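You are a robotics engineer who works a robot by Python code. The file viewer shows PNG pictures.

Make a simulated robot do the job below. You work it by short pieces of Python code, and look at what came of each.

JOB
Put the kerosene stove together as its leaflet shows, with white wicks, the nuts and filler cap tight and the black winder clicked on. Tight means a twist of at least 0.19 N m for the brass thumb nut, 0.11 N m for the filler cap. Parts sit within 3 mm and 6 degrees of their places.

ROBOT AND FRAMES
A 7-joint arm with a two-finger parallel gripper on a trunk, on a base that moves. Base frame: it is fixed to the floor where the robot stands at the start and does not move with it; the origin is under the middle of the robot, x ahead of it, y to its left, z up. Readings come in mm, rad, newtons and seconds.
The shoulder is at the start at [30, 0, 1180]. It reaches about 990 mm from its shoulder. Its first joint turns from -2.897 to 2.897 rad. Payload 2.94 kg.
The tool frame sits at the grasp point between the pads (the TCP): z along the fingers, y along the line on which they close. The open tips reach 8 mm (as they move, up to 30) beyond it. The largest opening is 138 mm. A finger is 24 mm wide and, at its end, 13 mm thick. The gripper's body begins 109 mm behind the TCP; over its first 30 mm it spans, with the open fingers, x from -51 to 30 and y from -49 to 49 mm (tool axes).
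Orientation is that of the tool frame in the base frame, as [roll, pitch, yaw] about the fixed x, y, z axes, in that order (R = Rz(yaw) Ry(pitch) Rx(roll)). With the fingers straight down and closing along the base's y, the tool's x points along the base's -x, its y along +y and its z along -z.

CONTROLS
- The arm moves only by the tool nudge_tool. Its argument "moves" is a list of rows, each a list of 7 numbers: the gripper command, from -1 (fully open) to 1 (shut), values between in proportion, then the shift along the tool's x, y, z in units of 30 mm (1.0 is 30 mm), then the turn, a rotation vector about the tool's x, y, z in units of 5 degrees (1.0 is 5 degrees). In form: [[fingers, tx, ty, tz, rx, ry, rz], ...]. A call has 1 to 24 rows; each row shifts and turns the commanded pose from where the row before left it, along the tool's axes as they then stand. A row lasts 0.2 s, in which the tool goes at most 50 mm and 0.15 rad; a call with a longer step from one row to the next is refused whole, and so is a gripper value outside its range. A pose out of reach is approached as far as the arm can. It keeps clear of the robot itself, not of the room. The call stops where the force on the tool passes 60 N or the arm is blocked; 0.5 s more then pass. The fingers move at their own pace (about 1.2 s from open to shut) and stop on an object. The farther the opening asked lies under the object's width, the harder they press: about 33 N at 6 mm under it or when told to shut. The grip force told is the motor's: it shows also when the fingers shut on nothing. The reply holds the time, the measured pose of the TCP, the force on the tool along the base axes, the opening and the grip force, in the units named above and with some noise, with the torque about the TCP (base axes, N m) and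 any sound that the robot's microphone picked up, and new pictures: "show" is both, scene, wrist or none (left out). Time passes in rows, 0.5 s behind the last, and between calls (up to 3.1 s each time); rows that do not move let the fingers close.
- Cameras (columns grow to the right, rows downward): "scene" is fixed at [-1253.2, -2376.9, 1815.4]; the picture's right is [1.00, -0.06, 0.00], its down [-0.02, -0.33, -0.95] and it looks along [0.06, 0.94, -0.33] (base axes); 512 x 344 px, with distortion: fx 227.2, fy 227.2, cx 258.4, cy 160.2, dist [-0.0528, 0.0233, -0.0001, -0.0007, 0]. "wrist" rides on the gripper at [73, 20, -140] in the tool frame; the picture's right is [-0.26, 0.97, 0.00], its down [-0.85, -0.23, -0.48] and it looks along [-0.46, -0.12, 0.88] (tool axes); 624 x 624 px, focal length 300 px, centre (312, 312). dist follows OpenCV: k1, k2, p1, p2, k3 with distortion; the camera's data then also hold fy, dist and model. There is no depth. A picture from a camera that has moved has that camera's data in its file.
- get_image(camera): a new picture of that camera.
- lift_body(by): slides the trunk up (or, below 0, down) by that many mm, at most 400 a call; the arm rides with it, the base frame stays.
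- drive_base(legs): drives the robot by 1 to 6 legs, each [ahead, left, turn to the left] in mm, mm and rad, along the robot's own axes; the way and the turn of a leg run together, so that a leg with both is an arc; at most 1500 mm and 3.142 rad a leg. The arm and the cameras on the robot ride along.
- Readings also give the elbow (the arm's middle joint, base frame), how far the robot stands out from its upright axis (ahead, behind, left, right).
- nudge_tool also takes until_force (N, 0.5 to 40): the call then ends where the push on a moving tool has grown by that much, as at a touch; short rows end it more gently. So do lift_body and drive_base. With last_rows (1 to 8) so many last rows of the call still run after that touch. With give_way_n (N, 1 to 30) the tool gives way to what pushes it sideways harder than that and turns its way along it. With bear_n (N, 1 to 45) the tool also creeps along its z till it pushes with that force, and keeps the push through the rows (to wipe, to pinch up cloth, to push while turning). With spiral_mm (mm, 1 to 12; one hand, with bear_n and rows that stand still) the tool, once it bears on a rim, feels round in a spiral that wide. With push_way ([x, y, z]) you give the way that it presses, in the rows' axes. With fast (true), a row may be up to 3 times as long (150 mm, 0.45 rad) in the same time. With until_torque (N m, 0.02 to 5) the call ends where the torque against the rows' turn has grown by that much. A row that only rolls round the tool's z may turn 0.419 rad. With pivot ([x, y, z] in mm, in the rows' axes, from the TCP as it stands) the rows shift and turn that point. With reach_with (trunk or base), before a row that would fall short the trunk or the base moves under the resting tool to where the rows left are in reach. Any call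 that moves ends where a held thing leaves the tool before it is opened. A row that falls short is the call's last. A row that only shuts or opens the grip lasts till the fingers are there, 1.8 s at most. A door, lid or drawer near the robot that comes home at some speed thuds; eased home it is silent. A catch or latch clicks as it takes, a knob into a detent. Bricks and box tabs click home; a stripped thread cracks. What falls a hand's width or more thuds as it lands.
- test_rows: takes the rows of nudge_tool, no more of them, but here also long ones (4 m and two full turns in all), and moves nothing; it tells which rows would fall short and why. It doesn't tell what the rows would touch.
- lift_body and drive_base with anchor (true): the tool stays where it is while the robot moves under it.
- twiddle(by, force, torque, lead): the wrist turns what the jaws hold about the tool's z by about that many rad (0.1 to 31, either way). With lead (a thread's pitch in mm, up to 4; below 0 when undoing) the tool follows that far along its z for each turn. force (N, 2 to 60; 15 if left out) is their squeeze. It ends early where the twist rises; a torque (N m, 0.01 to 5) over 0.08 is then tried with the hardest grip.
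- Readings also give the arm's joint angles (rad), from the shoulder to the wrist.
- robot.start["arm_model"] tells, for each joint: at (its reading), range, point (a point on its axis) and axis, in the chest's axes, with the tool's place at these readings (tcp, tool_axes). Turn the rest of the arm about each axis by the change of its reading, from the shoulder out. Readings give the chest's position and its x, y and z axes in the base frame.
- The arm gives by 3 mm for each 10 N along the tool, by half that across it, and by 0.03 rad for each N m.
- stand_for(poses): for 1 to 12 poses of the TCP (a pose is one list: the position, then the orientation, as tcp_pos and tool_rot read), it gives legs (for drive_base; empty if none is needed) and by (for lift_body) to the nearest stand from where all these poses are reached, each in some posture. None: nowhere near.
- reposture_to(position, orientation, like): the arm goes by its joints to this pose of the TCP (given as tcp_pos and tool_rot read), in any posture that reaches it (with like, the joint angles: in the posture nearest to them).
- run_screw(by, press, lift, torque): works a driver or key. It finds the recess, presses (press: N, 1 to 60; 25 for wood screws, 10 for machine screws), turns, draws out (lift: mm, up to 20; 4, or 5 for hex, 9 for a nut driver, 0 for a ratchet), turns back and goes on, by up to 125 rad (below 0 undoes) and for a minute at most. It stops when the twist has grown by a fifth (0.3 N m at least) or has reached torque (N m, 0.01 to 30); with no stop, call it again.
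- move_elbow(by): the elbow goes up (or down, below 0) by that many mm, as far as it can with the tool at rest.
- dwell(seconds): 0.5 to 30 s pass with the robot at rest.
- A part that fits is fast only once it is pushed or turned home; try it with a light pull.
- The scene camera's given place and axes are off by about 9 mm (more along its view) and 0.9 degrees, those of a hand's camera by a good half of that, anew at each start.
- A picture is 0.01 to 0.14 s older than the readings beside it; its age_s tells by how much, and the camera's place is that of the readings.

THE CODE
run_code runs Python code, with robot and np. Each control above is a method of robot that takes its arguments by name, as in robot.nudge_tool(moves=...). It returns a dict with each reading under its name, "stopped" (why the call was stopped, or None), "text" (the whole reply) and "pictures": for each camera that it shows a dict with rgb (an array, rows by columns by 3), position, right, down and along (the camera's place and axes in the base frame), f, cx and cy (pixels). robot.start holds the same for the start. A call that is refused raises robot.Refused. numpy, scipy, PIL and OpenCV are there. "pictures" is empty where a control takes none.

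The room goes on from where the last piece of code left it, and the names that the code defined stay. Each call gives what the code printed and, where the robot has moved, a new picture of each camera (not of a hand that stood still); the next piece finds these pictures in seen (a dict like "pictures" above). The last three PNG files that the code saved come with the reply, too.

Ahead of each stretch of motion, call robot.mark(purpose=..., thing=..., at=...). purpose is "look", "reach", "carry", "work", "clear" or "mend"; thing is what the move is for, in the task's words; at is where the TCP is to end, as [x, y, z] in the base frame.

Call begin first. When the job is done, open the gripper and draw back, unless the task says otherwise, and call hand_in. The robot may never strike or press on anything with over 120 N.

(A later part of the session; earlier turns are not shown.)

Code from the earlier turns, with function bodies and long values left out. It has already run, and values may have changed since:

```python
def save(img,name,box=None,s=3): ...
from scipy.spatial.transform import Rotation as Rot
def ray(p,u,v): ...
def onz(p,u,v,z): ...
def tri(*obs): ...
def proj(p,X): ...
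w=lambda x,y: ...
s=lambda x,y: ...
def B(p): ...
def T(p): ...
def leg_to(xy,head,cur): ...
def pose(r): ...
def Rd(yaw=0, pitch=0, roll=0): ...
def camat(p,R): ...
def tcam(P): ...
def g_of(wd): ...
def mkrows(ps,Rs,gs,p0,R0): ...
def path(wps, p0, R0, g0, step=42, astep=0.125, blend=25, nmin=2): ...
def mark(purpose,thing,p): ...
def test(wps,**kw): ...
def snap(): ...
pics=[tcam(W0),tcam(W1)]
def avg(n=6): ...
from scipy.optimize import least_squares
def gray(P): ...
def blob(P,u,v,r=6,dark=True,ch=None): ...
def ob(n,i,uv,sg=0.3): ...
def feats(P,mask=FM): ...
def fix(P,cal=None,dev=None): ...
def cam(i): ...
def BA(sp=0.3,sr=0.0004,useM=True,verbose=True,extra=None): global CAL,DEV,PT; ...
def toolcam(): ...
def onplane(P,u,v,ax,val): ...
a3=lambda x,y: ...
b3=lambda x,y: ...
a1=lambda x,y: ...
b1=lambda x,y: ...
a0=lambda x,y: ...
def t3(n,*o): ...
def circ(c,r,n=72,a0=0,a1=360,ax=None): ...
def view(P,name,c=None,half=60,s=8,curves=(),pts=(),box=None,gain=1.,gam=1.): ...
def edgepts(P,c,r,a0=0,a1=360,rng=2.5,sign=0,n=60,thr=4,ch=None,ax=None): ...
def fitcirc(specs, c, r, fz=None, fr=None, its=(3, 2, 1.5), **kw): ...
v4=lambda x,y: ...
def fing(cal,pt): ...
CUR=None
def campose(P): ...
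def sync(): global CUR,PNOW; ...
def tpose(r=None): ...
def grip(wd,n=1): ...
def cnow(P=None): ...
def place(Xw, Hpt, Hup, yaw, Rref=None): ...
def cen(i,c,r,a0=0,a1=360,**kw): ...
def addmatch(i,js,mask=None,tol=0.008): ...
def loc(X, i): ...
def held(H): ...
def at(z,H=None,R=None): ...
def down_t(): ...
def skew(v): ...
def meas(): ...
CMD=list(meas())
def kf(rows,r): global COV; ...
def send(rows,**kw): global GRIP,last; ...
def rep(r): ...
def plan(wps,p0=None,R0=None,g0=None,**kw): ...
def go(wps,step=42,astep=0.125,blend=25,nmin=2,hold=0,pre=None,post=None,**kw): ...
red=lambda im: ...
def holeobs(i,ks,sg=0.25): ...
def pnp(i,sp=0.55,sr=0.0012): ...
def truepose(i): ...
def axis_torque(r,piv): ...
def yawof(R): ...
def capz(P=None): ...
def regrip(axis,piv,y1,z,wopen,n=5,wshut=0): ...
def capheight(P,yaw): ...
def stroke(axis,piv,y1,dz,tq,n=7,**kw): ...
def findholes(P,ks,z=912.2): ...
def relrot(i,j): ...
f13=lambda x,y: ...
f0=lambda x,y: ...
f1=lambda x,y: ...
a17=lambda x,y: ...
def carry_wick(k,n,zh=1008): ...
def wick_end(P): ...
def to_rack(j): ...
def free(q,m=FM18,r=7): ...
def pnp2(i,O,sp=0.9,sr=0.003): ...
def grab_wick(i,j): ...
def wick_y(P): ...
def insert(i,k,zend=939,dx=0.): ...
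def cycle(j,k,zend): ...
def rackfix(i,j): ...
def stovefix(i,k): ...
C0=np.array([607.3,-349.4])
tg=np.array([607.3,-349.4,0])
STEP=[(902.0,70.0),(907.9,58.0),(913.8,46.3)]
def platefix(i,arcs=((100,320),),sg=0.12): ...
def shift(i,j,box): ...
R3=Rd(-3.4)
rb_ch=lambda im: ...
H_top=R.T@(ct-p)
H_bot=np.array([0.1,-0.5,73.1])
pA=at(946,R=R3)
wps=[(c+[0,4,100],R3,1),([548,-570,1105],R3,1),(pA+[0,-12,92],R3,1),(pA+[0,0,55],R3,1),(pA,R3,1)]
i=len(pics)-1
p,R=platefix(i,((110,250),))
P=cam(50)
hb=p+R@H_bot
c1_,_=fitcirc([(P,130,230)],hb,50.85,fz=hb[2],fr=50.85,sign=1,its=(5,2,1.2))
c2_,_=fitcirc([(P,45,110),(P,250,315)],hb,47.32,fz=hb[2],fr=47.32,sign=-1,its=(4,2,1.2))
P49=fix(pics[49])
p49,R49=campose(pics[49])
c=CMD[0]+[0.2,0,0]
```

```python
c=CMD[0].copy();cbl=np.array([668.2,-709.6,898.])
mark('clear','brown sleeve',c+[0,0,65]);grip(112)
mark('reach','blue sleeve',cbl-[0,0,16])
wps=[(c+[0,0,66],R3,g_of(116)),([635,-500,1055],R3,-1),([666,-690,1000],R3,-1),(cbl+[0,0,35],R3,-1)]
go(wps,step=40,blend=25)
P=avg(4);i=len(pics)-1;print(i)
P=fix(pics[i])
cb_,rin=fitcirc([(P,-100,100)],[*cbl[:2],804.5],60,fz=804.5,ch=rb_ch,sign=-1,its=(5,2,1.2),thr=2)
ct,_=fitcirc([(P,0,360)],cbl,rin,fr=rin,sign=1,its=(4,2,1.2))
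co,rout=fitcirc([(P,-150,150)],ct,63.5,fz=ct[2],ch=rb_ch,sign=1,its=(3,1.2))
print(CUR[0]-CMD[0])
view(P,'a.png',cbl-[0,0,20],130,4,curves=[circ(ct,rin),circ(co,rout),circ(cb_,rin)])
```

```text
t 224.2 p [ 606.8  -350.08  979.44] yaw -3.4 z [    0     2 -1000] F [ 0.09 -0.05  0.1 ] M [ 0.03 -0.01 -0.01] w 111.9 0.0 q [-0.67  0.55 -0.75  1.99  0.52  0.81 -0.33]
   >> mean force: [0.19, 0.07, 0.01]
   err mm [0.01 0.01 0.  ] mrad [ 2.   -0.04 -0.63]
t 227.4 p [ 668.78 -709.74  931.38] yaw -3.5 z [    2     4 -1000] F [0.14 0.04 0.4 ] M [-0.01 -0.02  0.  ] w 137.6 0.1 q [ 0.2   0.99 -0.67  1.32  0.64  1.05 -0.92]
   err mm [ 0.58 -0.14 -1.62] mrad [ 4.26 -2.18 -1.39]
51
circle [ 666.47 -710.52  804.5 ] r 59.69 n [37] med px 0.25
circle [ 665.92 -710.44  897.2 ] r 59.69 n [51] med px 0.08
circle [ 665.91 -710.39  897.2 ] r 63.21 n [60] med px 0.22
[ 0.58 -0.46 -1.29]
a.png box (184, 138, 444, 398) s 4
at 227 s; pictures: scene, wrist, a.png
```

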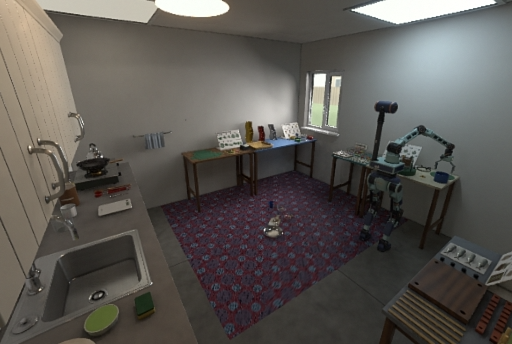

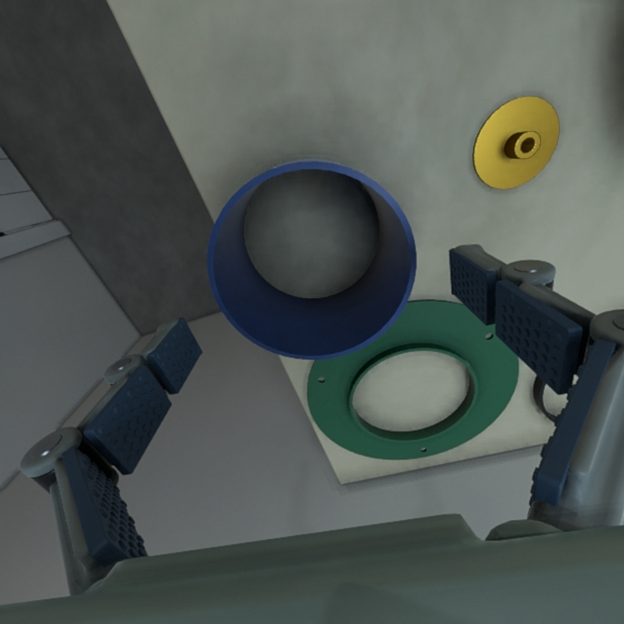

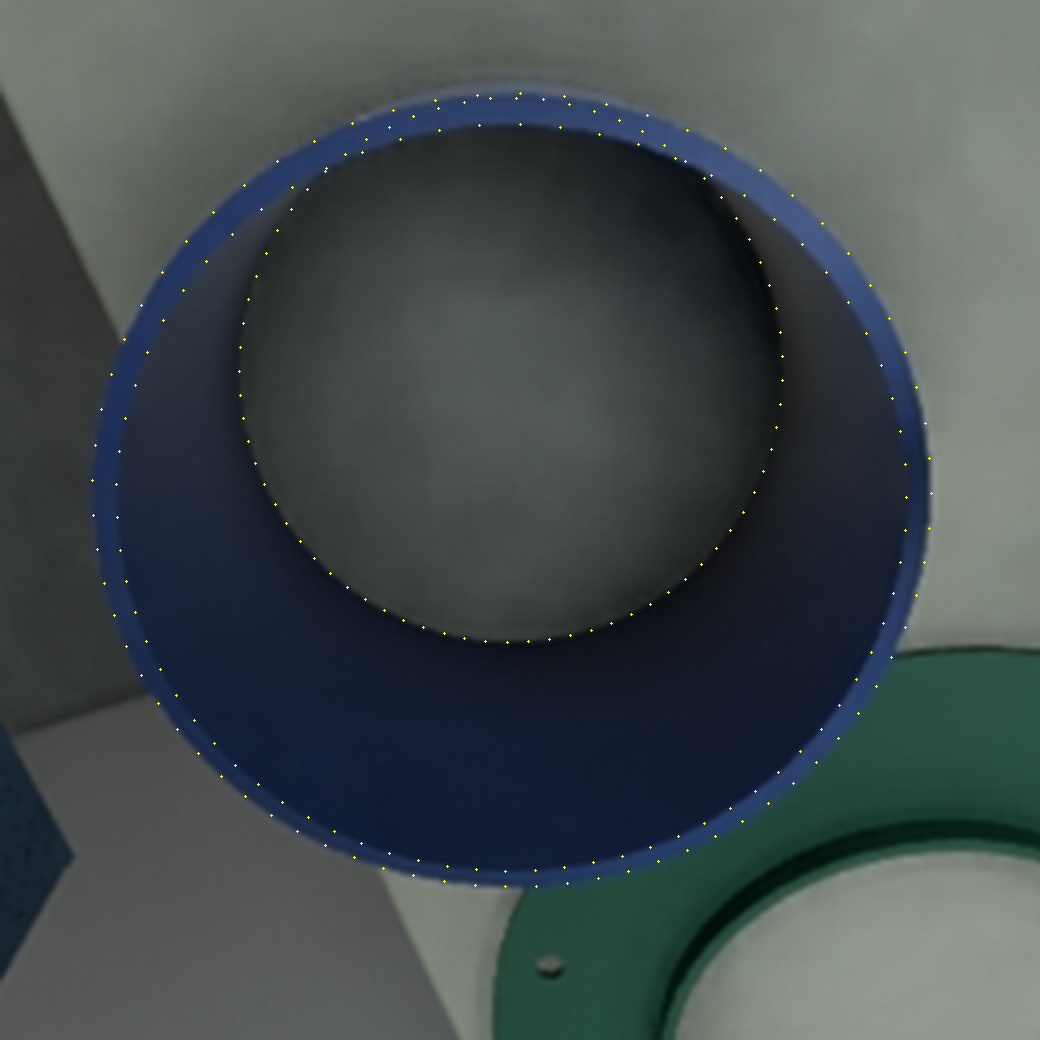

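```python
cbl=np.array([666.1,-710.4,898.]);b=(CUR[0]-CMD[0])*[1,1,0]
r=go([(cbl-b+[0,0,18],R3,-1),(cbl-b-[0,0,17],R3,-1)],step=12,blend=5,until_force=5)
if not r['stopped']:
    grip(0)
    P=avg(4);i=len(pics)-1;print(i)
    P=fix(pics[i]);p,R=campose(pics[i])
    ct,_=fitcirc([(P,-120,120)],cbl,59.69,fr=59.69,sign=1,its=(5,2,1.2),thr=3)
    cb_,_=fitcirc([(P,-100,100)],[*ct[:2],ct[2]-92.7],59.69,fz=ct[2]-92.7,sign=-1,its=(4,2,1.2),thr=2)
    H_top=R.T@(ct-p);H_bot=R.T@(cb_-p);print(H_top,H_bot)
```

```text
t 230.0 p [ 664.34 -709.37  879.77] yaw -3.4 z [    2     2 -1000] F [-0.07  0.27  0.1 ] M [ 0.02 -0.02 -0.03] w 137.6 0.2 q [ 0.23  1.06 -0.62  1.33  0.67  0.96 -0.94]
   err mm [-1.18  0.57 -1.23] mrad [ 1.97 -1.57 -0.68]
t 231.0 p [ 664.4  -709.13  879.98] yaw -3.5 z [    2     2 -1000] F [-0.01 -0.22 -0.8 ] M [-0.04  0.    0.03] w 125.6 32.2 q [ 0.23  1.06 -0.62  1.33  0.67  0.96 -0.94]
   >> mean force: [0.03, 0.14, 0.07]
   err mm [-0.75  0.63 -0.61] mrad [ 1.09 -1.53 -0.61]
52
circle [ 662.75 -710.72  900.19] r 59.69 n [37] med px 0.26
circle [ 663.99 -709.33  807.49] r 58.48 n [50] med px 0.07
[  1.78  -1.6  -20.83] [ 0.72 -0.2  71.87]
at 231 s; pictures: scene, wrist
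```

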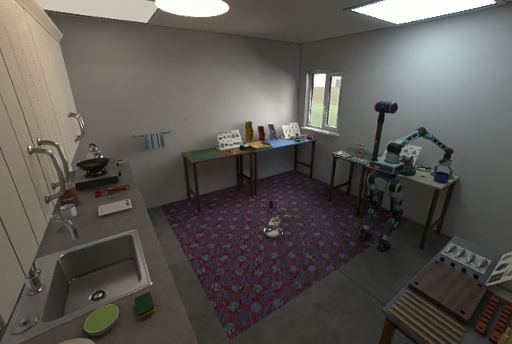

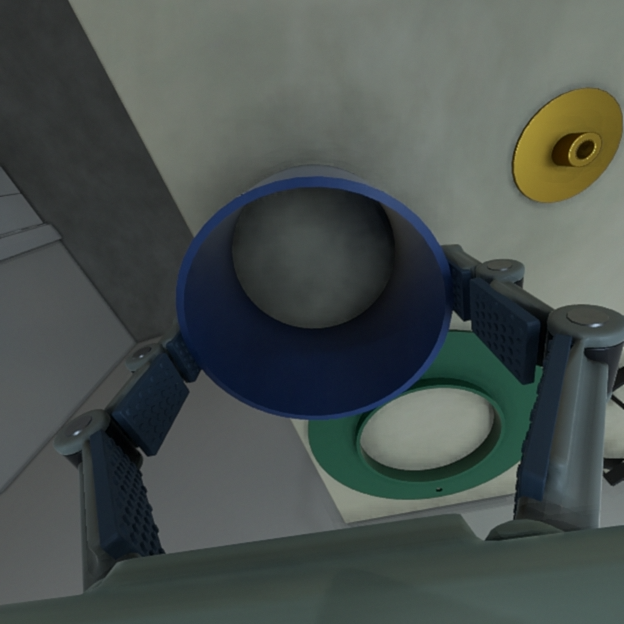

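```python
cb_,rr=fitcirc([(P,-100,100)],[664.5,-709.3,804.5],59.69,fr=59.69,sign=-1,its=(4,2,1.2),thr=2)
ct,_=fitcirc([(P,0,360)],[*cb_[:2],cb_[2]+92.7],63.2,fr=63.2,ch=rb_ch,sign=1,its=(4,2,1.2),thr=3)
H_top=R.T@(ct-p);H_bot=R.T@(cb_-p);print(H_top,H_bot,p)
assert abs(H_top[2]-H_bot[2]+92.7)<2.5 and np.abs(H_top-H_bot)[:2].max()<1.2
c=CMD[0].copy();pA=at(935,R=R3)
mark('carry','blue sleeve',at(902,R=R3))
wps=[(c+[-2,4,100],R3,1),([640,-580,1108],R3,1),(pA+[0,-12,102],R3,1),(pA+[0,0,75],R3,1)]
go(wps,step=38,blend=28)
P=avg(4);i=len(pics)-1;print(i)
p,R=platefix(i,((110,250),));print('true',p,'bias',p-CMD[0],'bottom',p+R@H_bot)
view(cam(i),'a.png',[*C0,980],140,4,curves=[circ([*C0,902],70,120),circ(p+R@H_bot,59.7),circ([*C0,990],50.85)])
```

```text
circle [ 665.41 -709.79  803.14] r 59.69 n [50] med px 0.07
circle [ 664.78 -709.41  896.95] r 63.20 n [58] med px 0.24
[ -0.16  -0.18 -17.59] [-0.72 -0.59 76.22] [ 664.65 -709.21  879.36]
t 234.7 p [ 607.03 -346.43 1086.6 ] yaw -3.4 z [    3     1 -1000] F [-0.07  0.27 -1.  ] M [0.06 0.01 0.  ] w 125.6 32.9 q [-0.77  0.36 -0.85  1.88  0.32  1.04 -0.16]
   err mm [0.41 2.34 0.38] mrad [ 1.49 -2.57 -0.7 ]
53
circle [ 607.66 -349.06  902.13] r 69.95 n [54] med px 0.06
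circle [ 607.67 -349.07  902.05] r 69.96 n [54] med px 0.06
pnp 53 [-0.53  0.6  -0.16 -0.16 -0.15 -0.02] res [-0. -0.]
true [ 606.78 -346.92 1085.75] bias [ 0.03  1.31 -0.51] bottom [ 607.64 -347.55 1009.53]
a.png box (171, 108, 451, 388) s 4
at 235 s; pictures: scene, wrist, a.png
```

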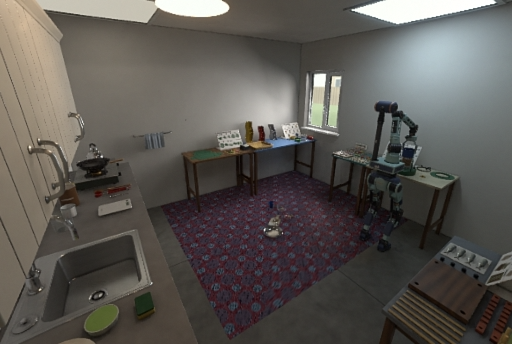

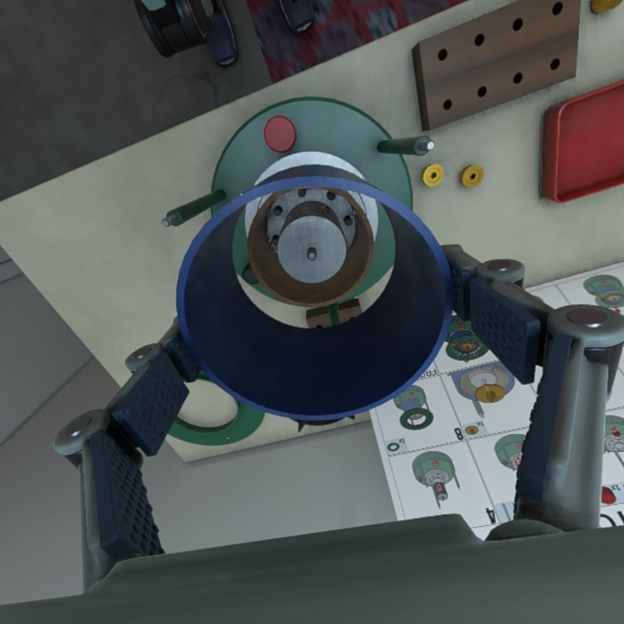

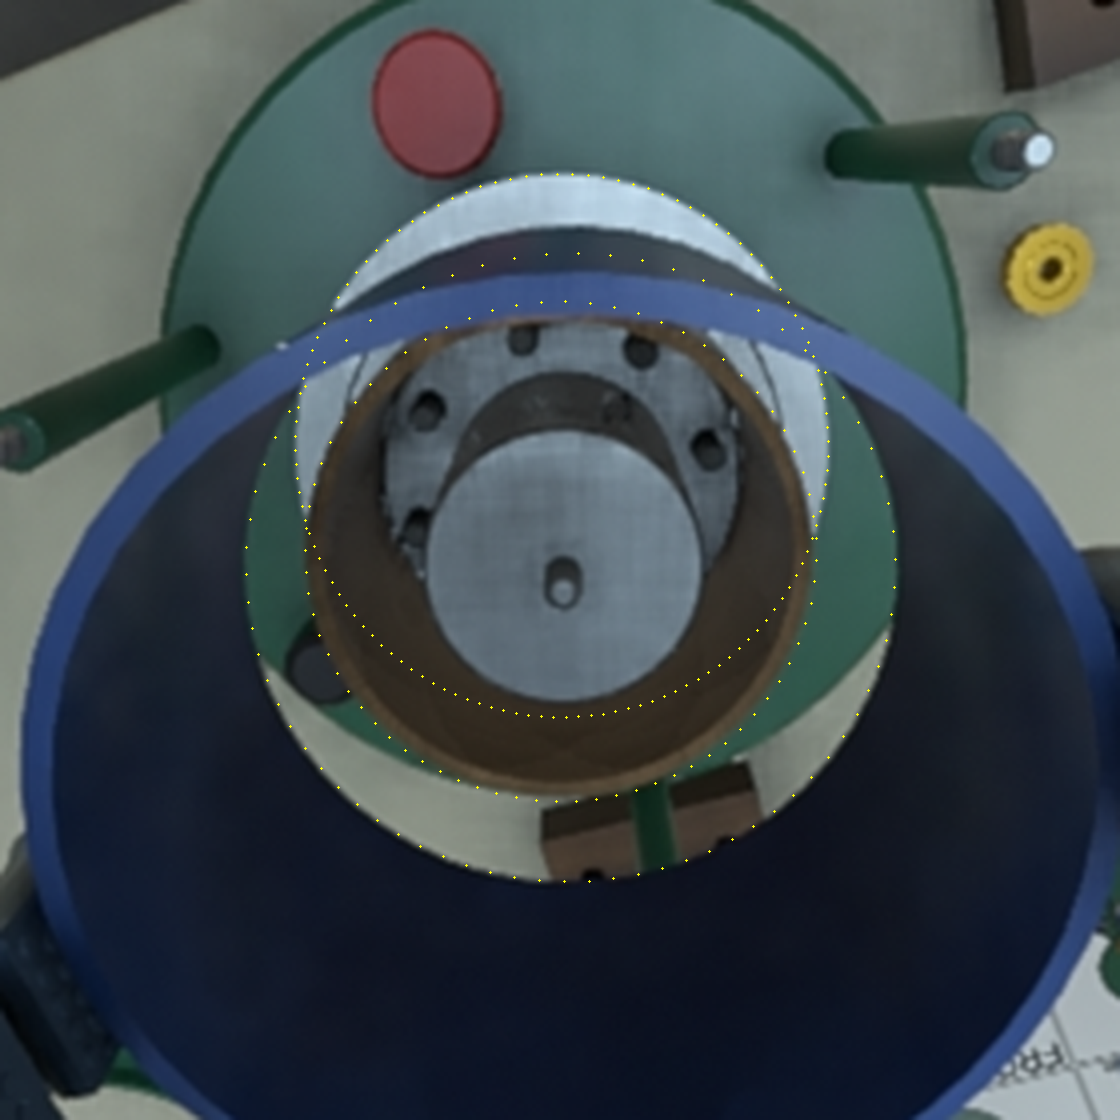

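```python
c=CMD[0]+[-0.3,-1.6,0]
go([(c-[0,0,15],R3,1),(c-[0,0,85],R3,1)],step=22,blend=5)
P=avg(4);i=len(pics)-1;print(i)
p,R=platefix(i,((135,225),));print('true',p,'bias',p-CMD[0],'bottom',p+R@H_bot)
d=tg-(p+R@H_bot);d[2]=0;print(d);assert np.abs(d).max()<2.5
c=CMD[0]+0.8*d
r=go([(c-[0,0,8],R3,1),(c-[0,0,27],R3,1)],step=5,blend=2,until_force=5)
print(held(H_bot))
```

```text
t 236.2 p [ 606.44 -349.57 1001.64] yaw -3.5 z [    2     1 -1000] F [-0.11 -0.4  -2.7 ] M [-0.02  0.01 -0.03] w 125.6 32.8 q [-0.67  0.49 -0.74  1.97  0.45  0.84 -0.27]
   err mm [-0.01  0.26  0.39] mrad [ 1.07 -1.75 -0.97]
54
circle [ 606.63 -349.09  902.67] r 69.95 n [54] med px 0.07
circle [ 606.78 -349.14  902.05] r 70.10 n [54] med px 0.08
pnp 54 [-0.4  -0.81 -0.04  0.28 -0.14  0.09] res [-0.  0.]
true [ 607.03 -349.   1002.15] bias [0.57 0.78 0.79] bottom [ 607.88 -349.61  925.93]
[-0.58  0.21  0.  ]
t 237.8 p [ 606.12 -349.1   976.46] yaw -3.5 z [    2     1 -1000] F [-0.56 -0.37  2.4 ] M [-0.23 -0.05  0.01] w 125.6 32.4 q [-0.63  0.54 -0.7   1.99  0.49  0.79 -0.3 ]
   err mm [0.12 0.51 2.11] mrad [ 1.05 -2.03 -1.24]
[ 606.94 -349.44  900.51]
at 238 s; pictures: scene, wrist
```

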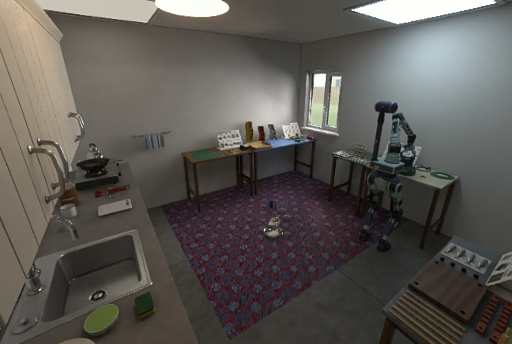

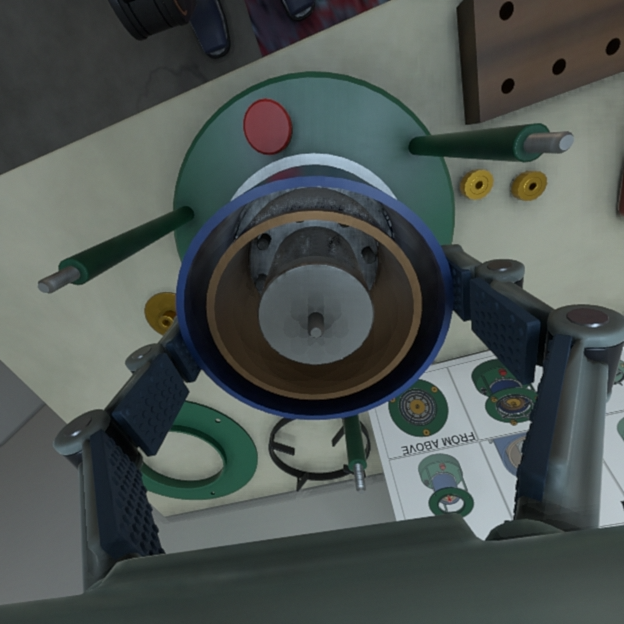

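```python
c=CMD[0].copy();sp_=np.array([648.6,-539.4,821.])
mark('clear','blue sleeve',c+[0,0,65]);grip(138)
mark('reach','brass flame spreader',sp_+[0,0,9])
wps=[(c+[0,0,72],R3,-1),([635,-480,1050],R3,g_of(70)),([648,-535,960],R3,g_of(38)),(sp_+[0,0,48],R3,g_of(34))]
go(wps,step=40,blend=25)
P=avg(4);i=len(pics)-1;print(i)
P=fix(pics[i])
cd,rd=fitcirc([(P,60,300)],[648.6,-539.4,807.3],31.1,fz=807.3,ch=rb_ch,sign=-1,its=(5,2,1.2))
print(CUR[0]-CMD[0])
view(P,'a.png',sp_-[0,0,8],60,8,curves=[circ(cd,rd),circ([*cd[:2],821],10),circ([*cd[:2],821],4.5)])
```

```text
t 238.8 p [ 606.18 -349.06  976.38] yaw -3.5 z [    2     1 -1000] F [0.01 0.22 0.5 ] M [0.   0.   0.02] w 138.3 0.0 q [-0.63  0.54 -0.7   1.99  0.49  0.78 -0.3 ]
   >> mean force: [0.17, 0.06, 0.09]
   err mm [0.13 0.46 1.57] mrad [ 0.66 -2.01 -1.04]
t 241.8 p [ 649.51 -539.34  868.12] yaw -3.4 z [    2    -1 -1000] F [0.34 0.38 1.1 ] M [ 0.01  0.03 -0.01] w 34.0 0.0 q [-0.09  0.88 -0.57  1.74  0.69  0.72 -0.79]
   err mm [ 0.91  0.06 -0.88] mrad [-0.9  -2.15  0.11]
55
circle [ 647.8  -539.98  807.3 ] r 30.70 n [49] med px 0.09
[ 0.25 -0.36 -0.89]
a.png box (254, 208, 374, 328) s 8
at 242 s; pictures: scene, wrist, a.png
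```

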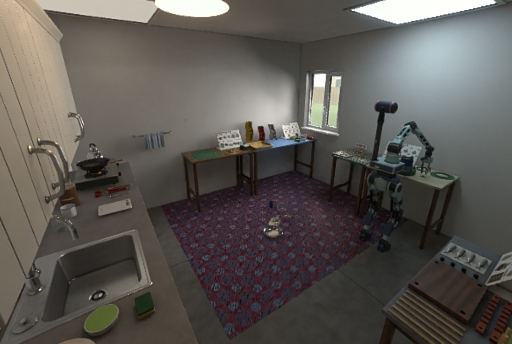

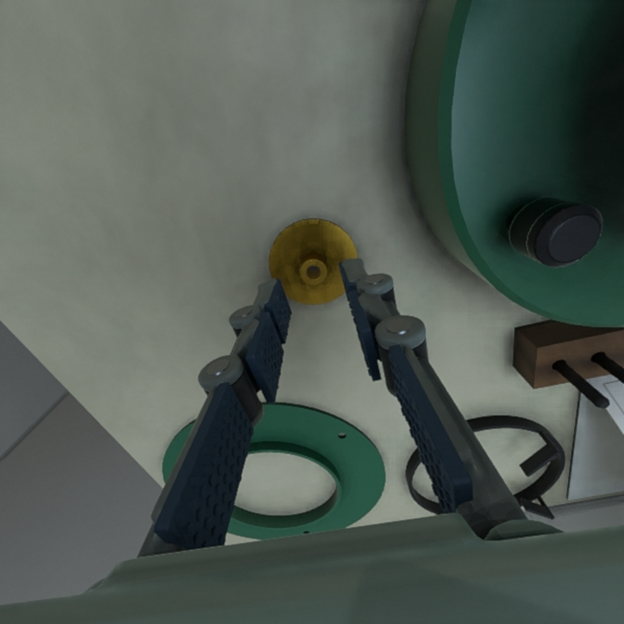

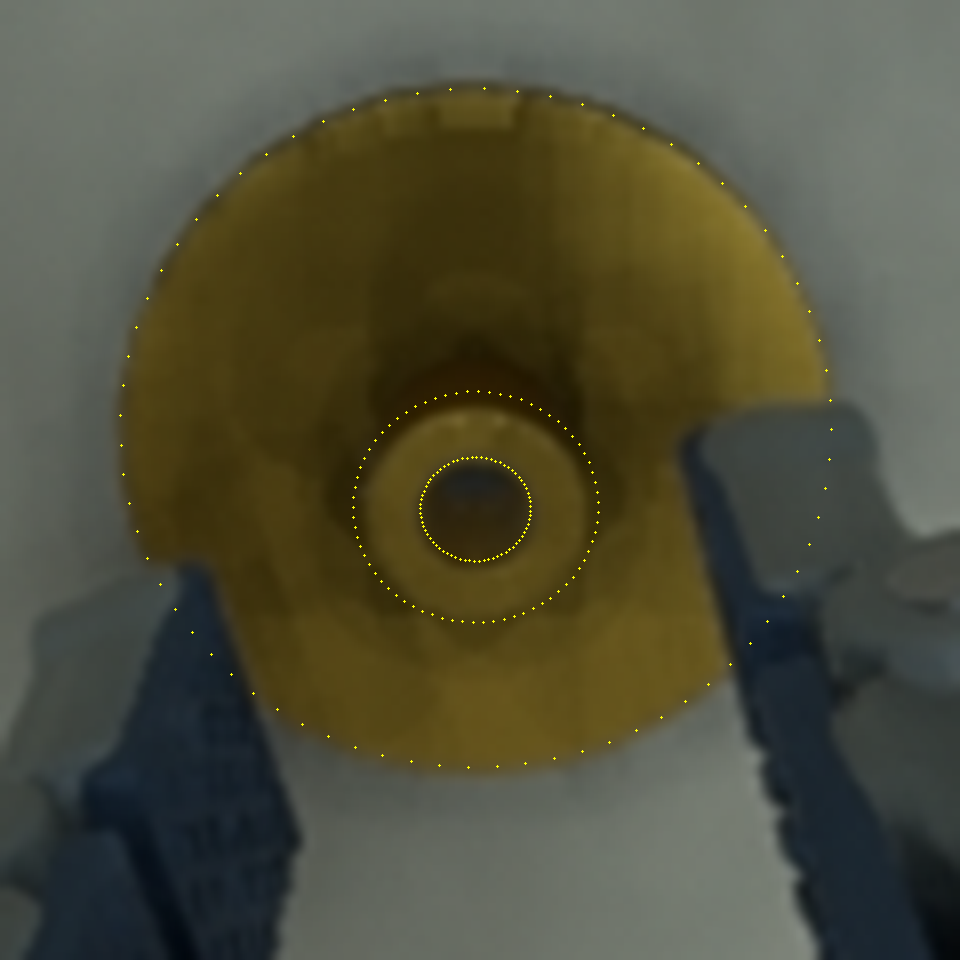

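```python
b=(CUR[0]-CMD[0])*[1,1,0]
go([(np.array([648.0,-540.0,832.])-b,R3,g_of(28))],step=14,post=0)
P=avg(4);i=len(pics)-1;print(i)
P=fix(pics[i]);p,R=campose(pics[i])
cd,rd=fitcirc([(P,110,250)],[648,-540,807.3],31.0,fz=807.3,ch=rb_ch,sign=-1,its=(4,2,1.2))
cd2,_=fitcirc([(P,110,250),(P,-25,15)],[648,-540,807.3],31.0,fr=31,ch=rb_ch,sign=-1,its=(4,2,1.2))
H_disc=R.T@(cd-p);print(H_disc,R.T@(cd2-p),p)
view(P,'a.png',sp_-[0,0,8],70,7,curves=[circ(cd,rd),circ([*cd[:2],821],9),circ([*cd[:2],821],4.3)],gam=0.7)
```

```text
t 243.9 p [ 647.88 -540.01  831.54] yaw -3.4 z [    3     0 -1000] F [ 0.09 -0.05  0.  ] M [ 0.01  0.02 -0.03] w 17.9 32.7 q [-0.06  0.95 -0.52  1.73  0.72  0.66 -0.81]
   err mm [ 0.13 -0.37 -0.46] mrad [-0.32 -3.36 -0.56]
56
circle [ 647.69 -539.86  807.3 ] r 30.75 n [60] med px 0.07
circle [ 647.9  -539.76  807.86] r 31.00 n [60, 49] med px 0.18
[-0.3  -0.17 24.59] [-0.51 -0.06 24.03] [ 647.31 -539.65  831.89]
a.png box (245, 223, 385, 363) s 7
at 244 s; pictures: scene, wrist, a.png
```

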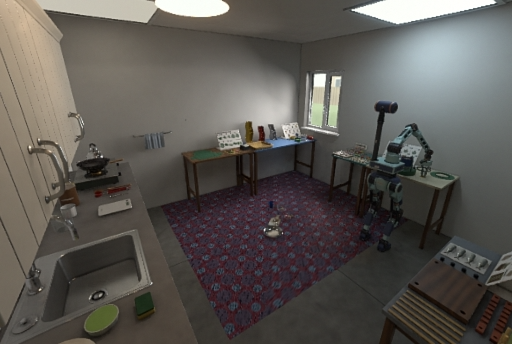

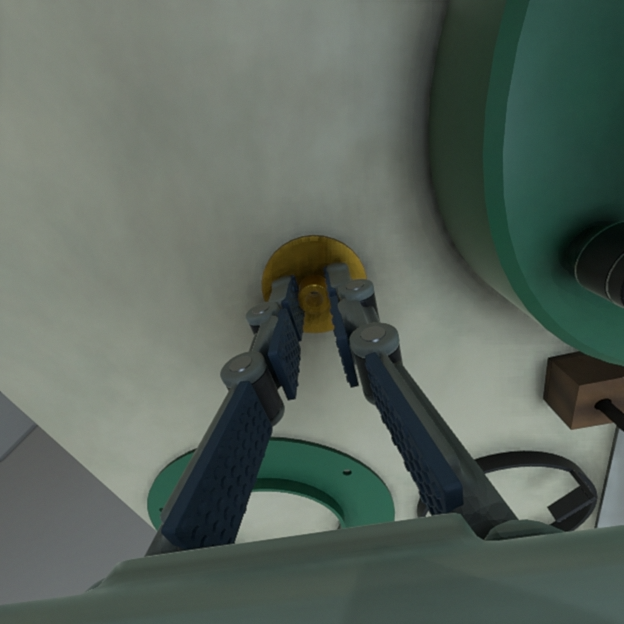

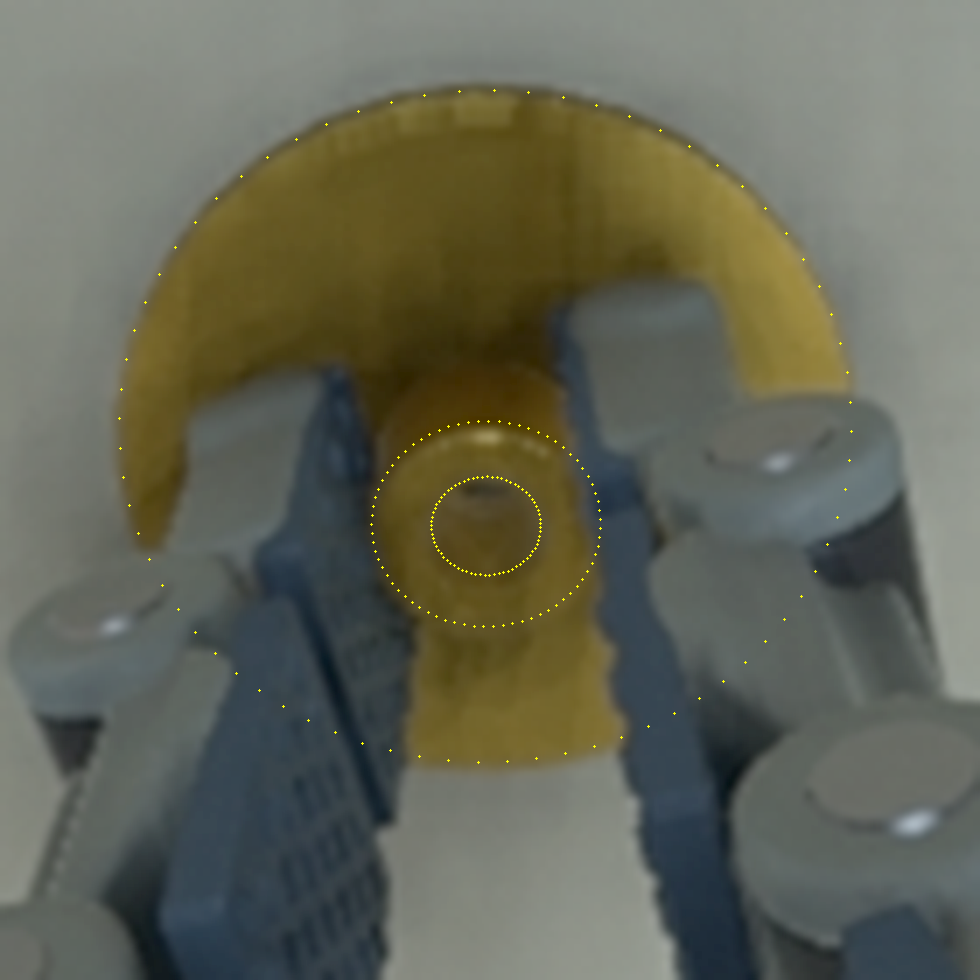

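```python
H_bot=np.array([-0.4,-0.1,27.2])
cs_,rs_=fitcirc([(cam(50),-120,120),(cam(53),-120,120),(cam(54),-120,120)],[*C0,986],28.3,sign=-1,its=(3,2,1.2))
cbn,rbn=fitcirc([(cam(53),-120,120),(cam(54),-120,120)],[*C0,990.5],47.32,fr=47.32,sign=1,its=(3,2,1.2))
for j in (50,53,54):
    P=cam(j);q=proj(P,[*cs_[:2],cs_[2]+13.5]);print(j,onz(P,*blob(P,*q,3.2*299.6/np.linalg.norm(P['position']-[*C0,999])+2.5,dark=False)[0],cs_[2]+13.5))
tg=np.array([*cs_[:2],0]);c=CMD[0].copy();pA=at(1016,R=R3)
mark('carry','brass flame spreader',at(986.3,R=R3))
go([(c+[0,0,110],R3,1),([635,-480,1050],R3,1),(pA+[0,-10,14],R3,1),(pA,R3,1)],step=38,blend=28)
P=avg(4);i=len(pics)-1;print(i)
view(cam(i),'a.png',[*C0,990],120,4,curves=[circ(cs_,rs_),circ(cbn,47.32),circ([*C0,994.5],59.69),circ(held(H_bot)+[0,0,2.8],31)])
```

```text
circle [ 606.85 -348.67  989.87] r 27.38 n [59, 60, 60] med px 0.08
circle [ 606.99 -349.67  990.15] r 47.32 n [50, 49] med px 0.37
50 [ 606.17 -348.12 1003.37]
53 [ 610.9  -346.29 1003.37]
54 [ 605.71 -348.17 1003.37]
t 246.8 p [ 605.58 -348.47 1043.05] yaw -3.4 z [    3     0 -1000] F [ 0.29  0.3  -0.3 ] M [ 0.02 -0.02 -0.04] w 17.3 33.0 q [-0.71  0.42 -0.78  1.94  0.36  0.93 -0.2 ]
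   err mm [-0.88  0.07 -0.15] mrad [ 0.15 -2.86 -0.1 ]
57
a.png box (194, 153, 434, 393) s 4
at 247 s; pictures: scene, wrist, a.png
```

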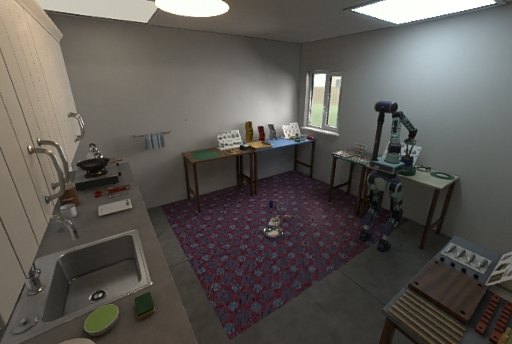

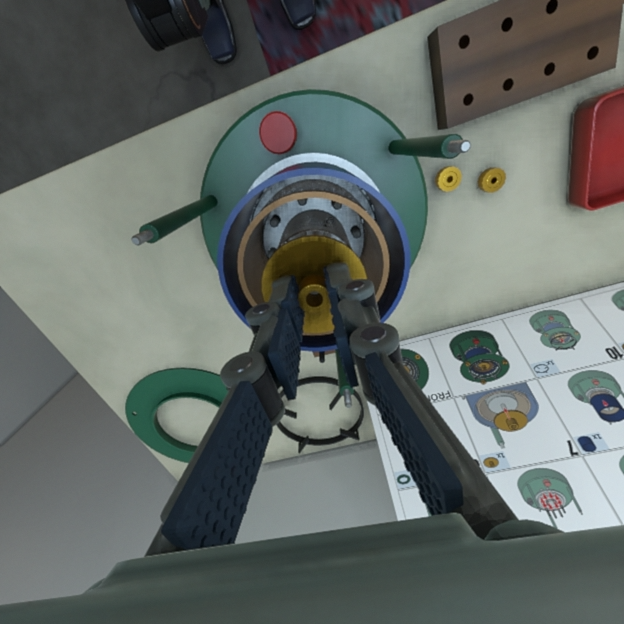

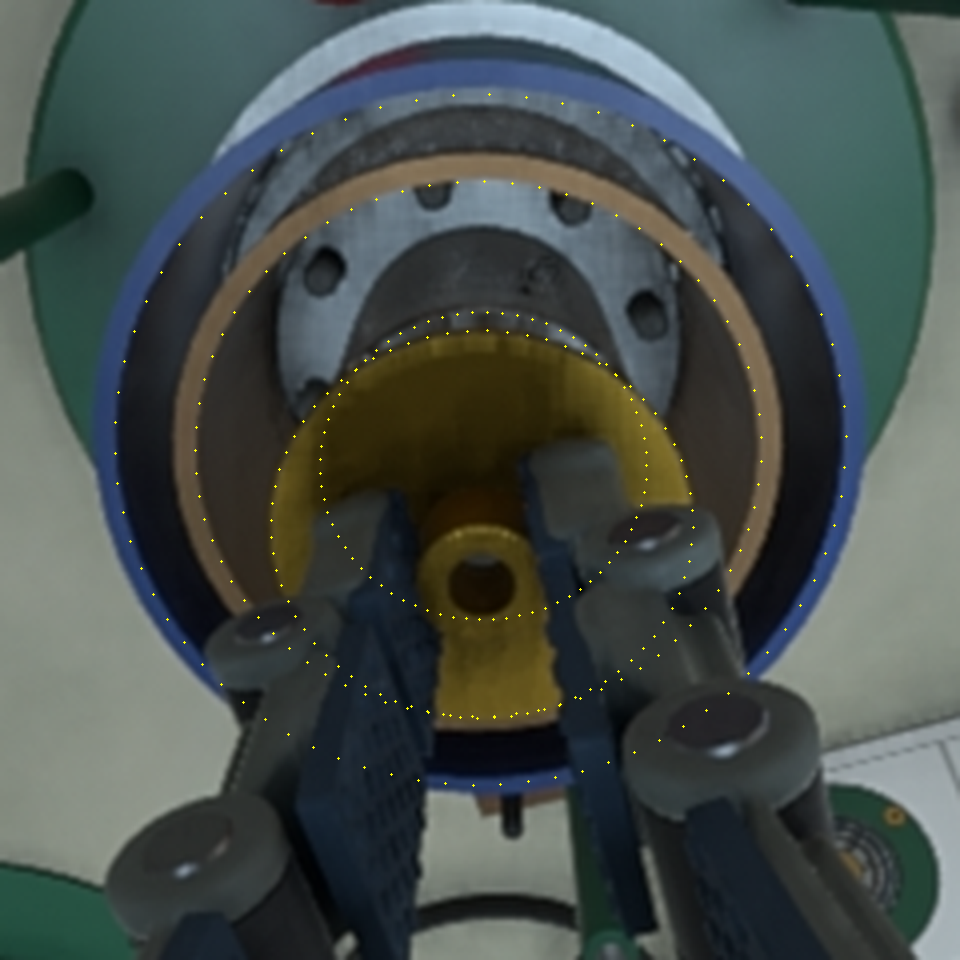

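```python
for j in (50,53,54):
    for z in (986.3,988.3): fitcirc([(cam(j),0,360)],[*C0,z],28,fz=z,sign=-1,its=(3,2,1.2))
def fit3d(P,c,r,arcs,n0=(0,0,1),its=(4,2,1.2),prior=None,**kw):
    c=np.array(c,float);rv=np.zeros(2);Q0=Rot.align_vectors([n0],[[0,0,1.]])[0].as_matrix()
    AXf=lambda rv:Rot.from_rotvec([*rv,0]).as_matrix()@Q0
    for rng in its:
        e=np.vstack([edgepts(P,c,r,*a,rng=rng,ax=AXf(rv),**kw) for a in arcs])
        d=P['along']+np.outer((e[:,0]-312)/299.6,P['right'])+np.outer((e[:,1]-312)/299.6,P['down'])
        def res(x):
            n=AXf(x[3:]/100)[:,2];t=((x[:3]-P['position'])@n)/(d@n);X=P['position']+d*t[:,None]
            out=(np.linalg.norm(X-x[:3],axis=1)-r)*299.6/t
            return out if prior is None else np.r_[out,prior(x[:3],n)]
        s_=least_squares(res,[*c,*rv*100],loss='cauchy',f_scale=0.3);c,rv=s_.x[:3],s_.x[3:]/100
    n=AXf(rv)[:,2];print('circle3d',c,'n',np.round(n*1000),'med %.2f'%np.median(abs(s_.fun)),len(e));return c,n
p,R=platefix(57,((140,220),));P=cam(57);print('true',p,'bias',p-CMD[0])
cd,nd=fit3d(P,p+R@[-0.4,-0.1,24.3],30.9,[(105,255),(-22,12)],ch=rb_ch,sign=-1)
ch_,rh=fitcirc([(P,0,360)],cd+13.5*nd,4.2,fz=cd[2]+13.5,ch=rb_ch,sign=1,its=(3,2,1.2))
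P56=fix(pics[56]);p56,R56=campose(pics[56]);cd56,nd56=fit3d(P56,p56+R56@[-0.4,-0.1,24.3],30.9,[(105,255),(-22,12)],ch=rb_ch,sign=-1);print(R56.T@(cd56-p56),R.T@(cd-p))
view(P,'a.png',box=(250,220,380,350),s=7,curves=[circ(cd,30.9,ax=Rot.align_vectors([nd],[[0,0,1.]])[0].as_matrix()),circ(ch_,rh)],gam=0.7)
```

```text
circle [ 608.26 -349.21  986.3 ] r 27.97 n [60] med px 0.07
circle [ 607.44 -348.95  988.3 ] r 27.64 n [60] med px 0.08
circle [ 607.82 -349.04  986.3 ] r 27.87 n [60] med px 0.06
circle [ 607.23 -348.84  988.3 ] r 27.63 n [60] med px 0.08
circle [ 608.28 -349.1   986.3 ] r 28.17 n [60] med px 0.08
circle [ 607.37 -348.81  988.3 ] r 27.80 n [60] med px 0.07
circle [ 607.2  -349.35  902.29] r 69.95 n [60] med px 0.06
circle [ 607.15 -349.36  902.05] r 69.90 n [59] med px 0.06
pnp 57 [-0.06 -0.24  0.    0.07 -0.02  0.02] res [0. 0.]
true [ 605.65 -348.72 1042.34] bias [-0.6  -0.19 -0.83]
circle3d [ 606.25 -349.11 1017.99] n [-30.  36. 999.] med 0.17 107
circle [ 606.45 -349.09 1031.49] r 4.65 n [60] med px 0.09
circle3d [ 648.09 -539.99  806.96] n [ -23.   14. 1000.] med 0.07 113
[-0.7  -0.27 24.93] [-0.55 -0.35 24.35]
a.png box (250, 220, 380, 350) s 7
at 247 s; pictures: a.png
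```

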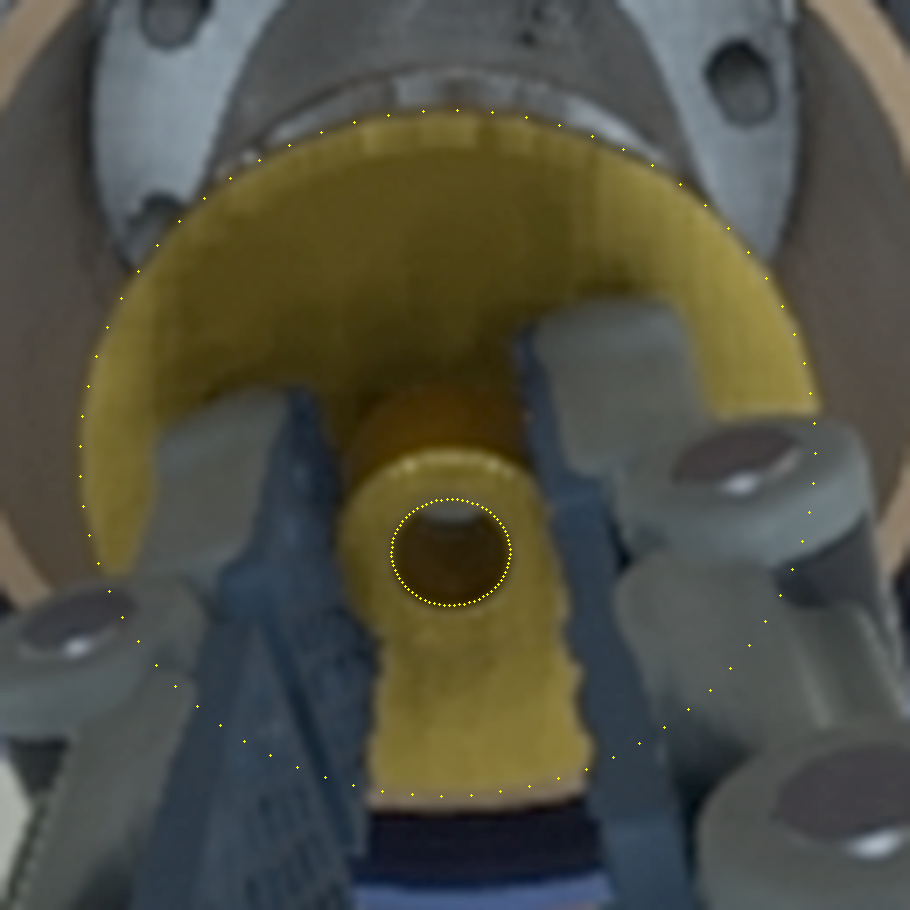

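```python
c=CMD[0]+[1.3,0.2,0]
r=go([(c-[0,0,6],R3,1),(c-[0,0,33],R3,1)],step=5,blend=2,until_force=4)
print(held(H_bot))
```

```text
t 249.2 p [ 607.46 -347.98 1011.03] yaw -3.4 z [    2    -1 -1000] F [0.83 0.44 0.3 ] M [-0.04 -0.01 -0.02] w 17.3 32.4 q [-0.67  0.47 -0.74  1.96  0.41  0.86 -0.24]
   >> stopped in row 8: the force on the tool changed by as much as was asked; the commanded pose now lies on the row's line, as far along as the tool got
[ 608.56 -348.35  983.76]
at 249 s; pictures: scene, wrist
```

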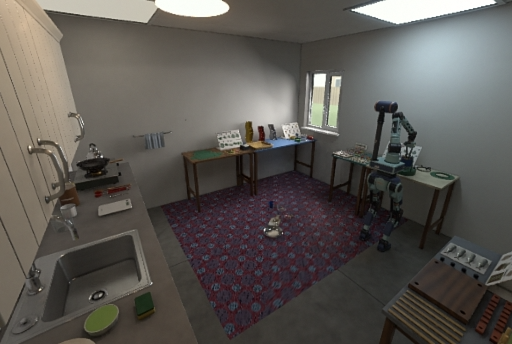

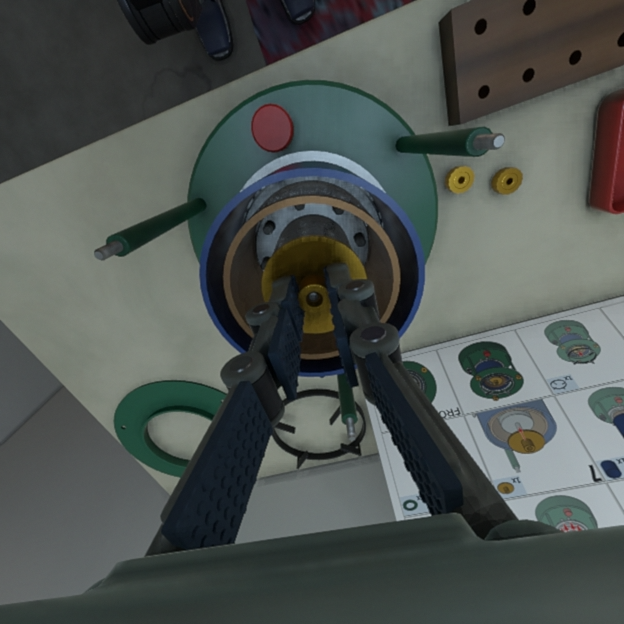

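```python
P=avg(4);i58=len(pics)-1;print(i58)
view(cam(51),'a.png',box=(300,290,530,470),s=5,gam=0.7)
view(cam(10),'b.png',box=(0,150,250,440),s=4,gam=0.7)
view(cam(10),'c.png',box=(235,320,445,490),s=5,gam=0.6)
gr=lambda im:im[...,0]-0.6*im[...,1]
X0=onz(cam(51),412,383,807);print(X0)
co,ro=fitcirc([(cam(19),0,360),(cam(20),0,360),(cam(44),-60,60),(cam(44),200,330),(cam(55),60,250),(cam(1),0,360)],[880,-650,807],115,ch=gr,sign=1,its=(8,5,3,2))
```

```text
58
a.png box (300, 290, 530, 470) s 5
b.png box (0, 150, 250, 440) s 4
c.png box (235, 320, 445, 490) s 5
[ 860.8  -656.29  807.  ]
circle [ 875.02 -661.14  806.91] r 121.93 n [44, 44, 48, 60, 50, 60] med px 0.57
at 249 s; pictures: a.png, b.png, c.png
```

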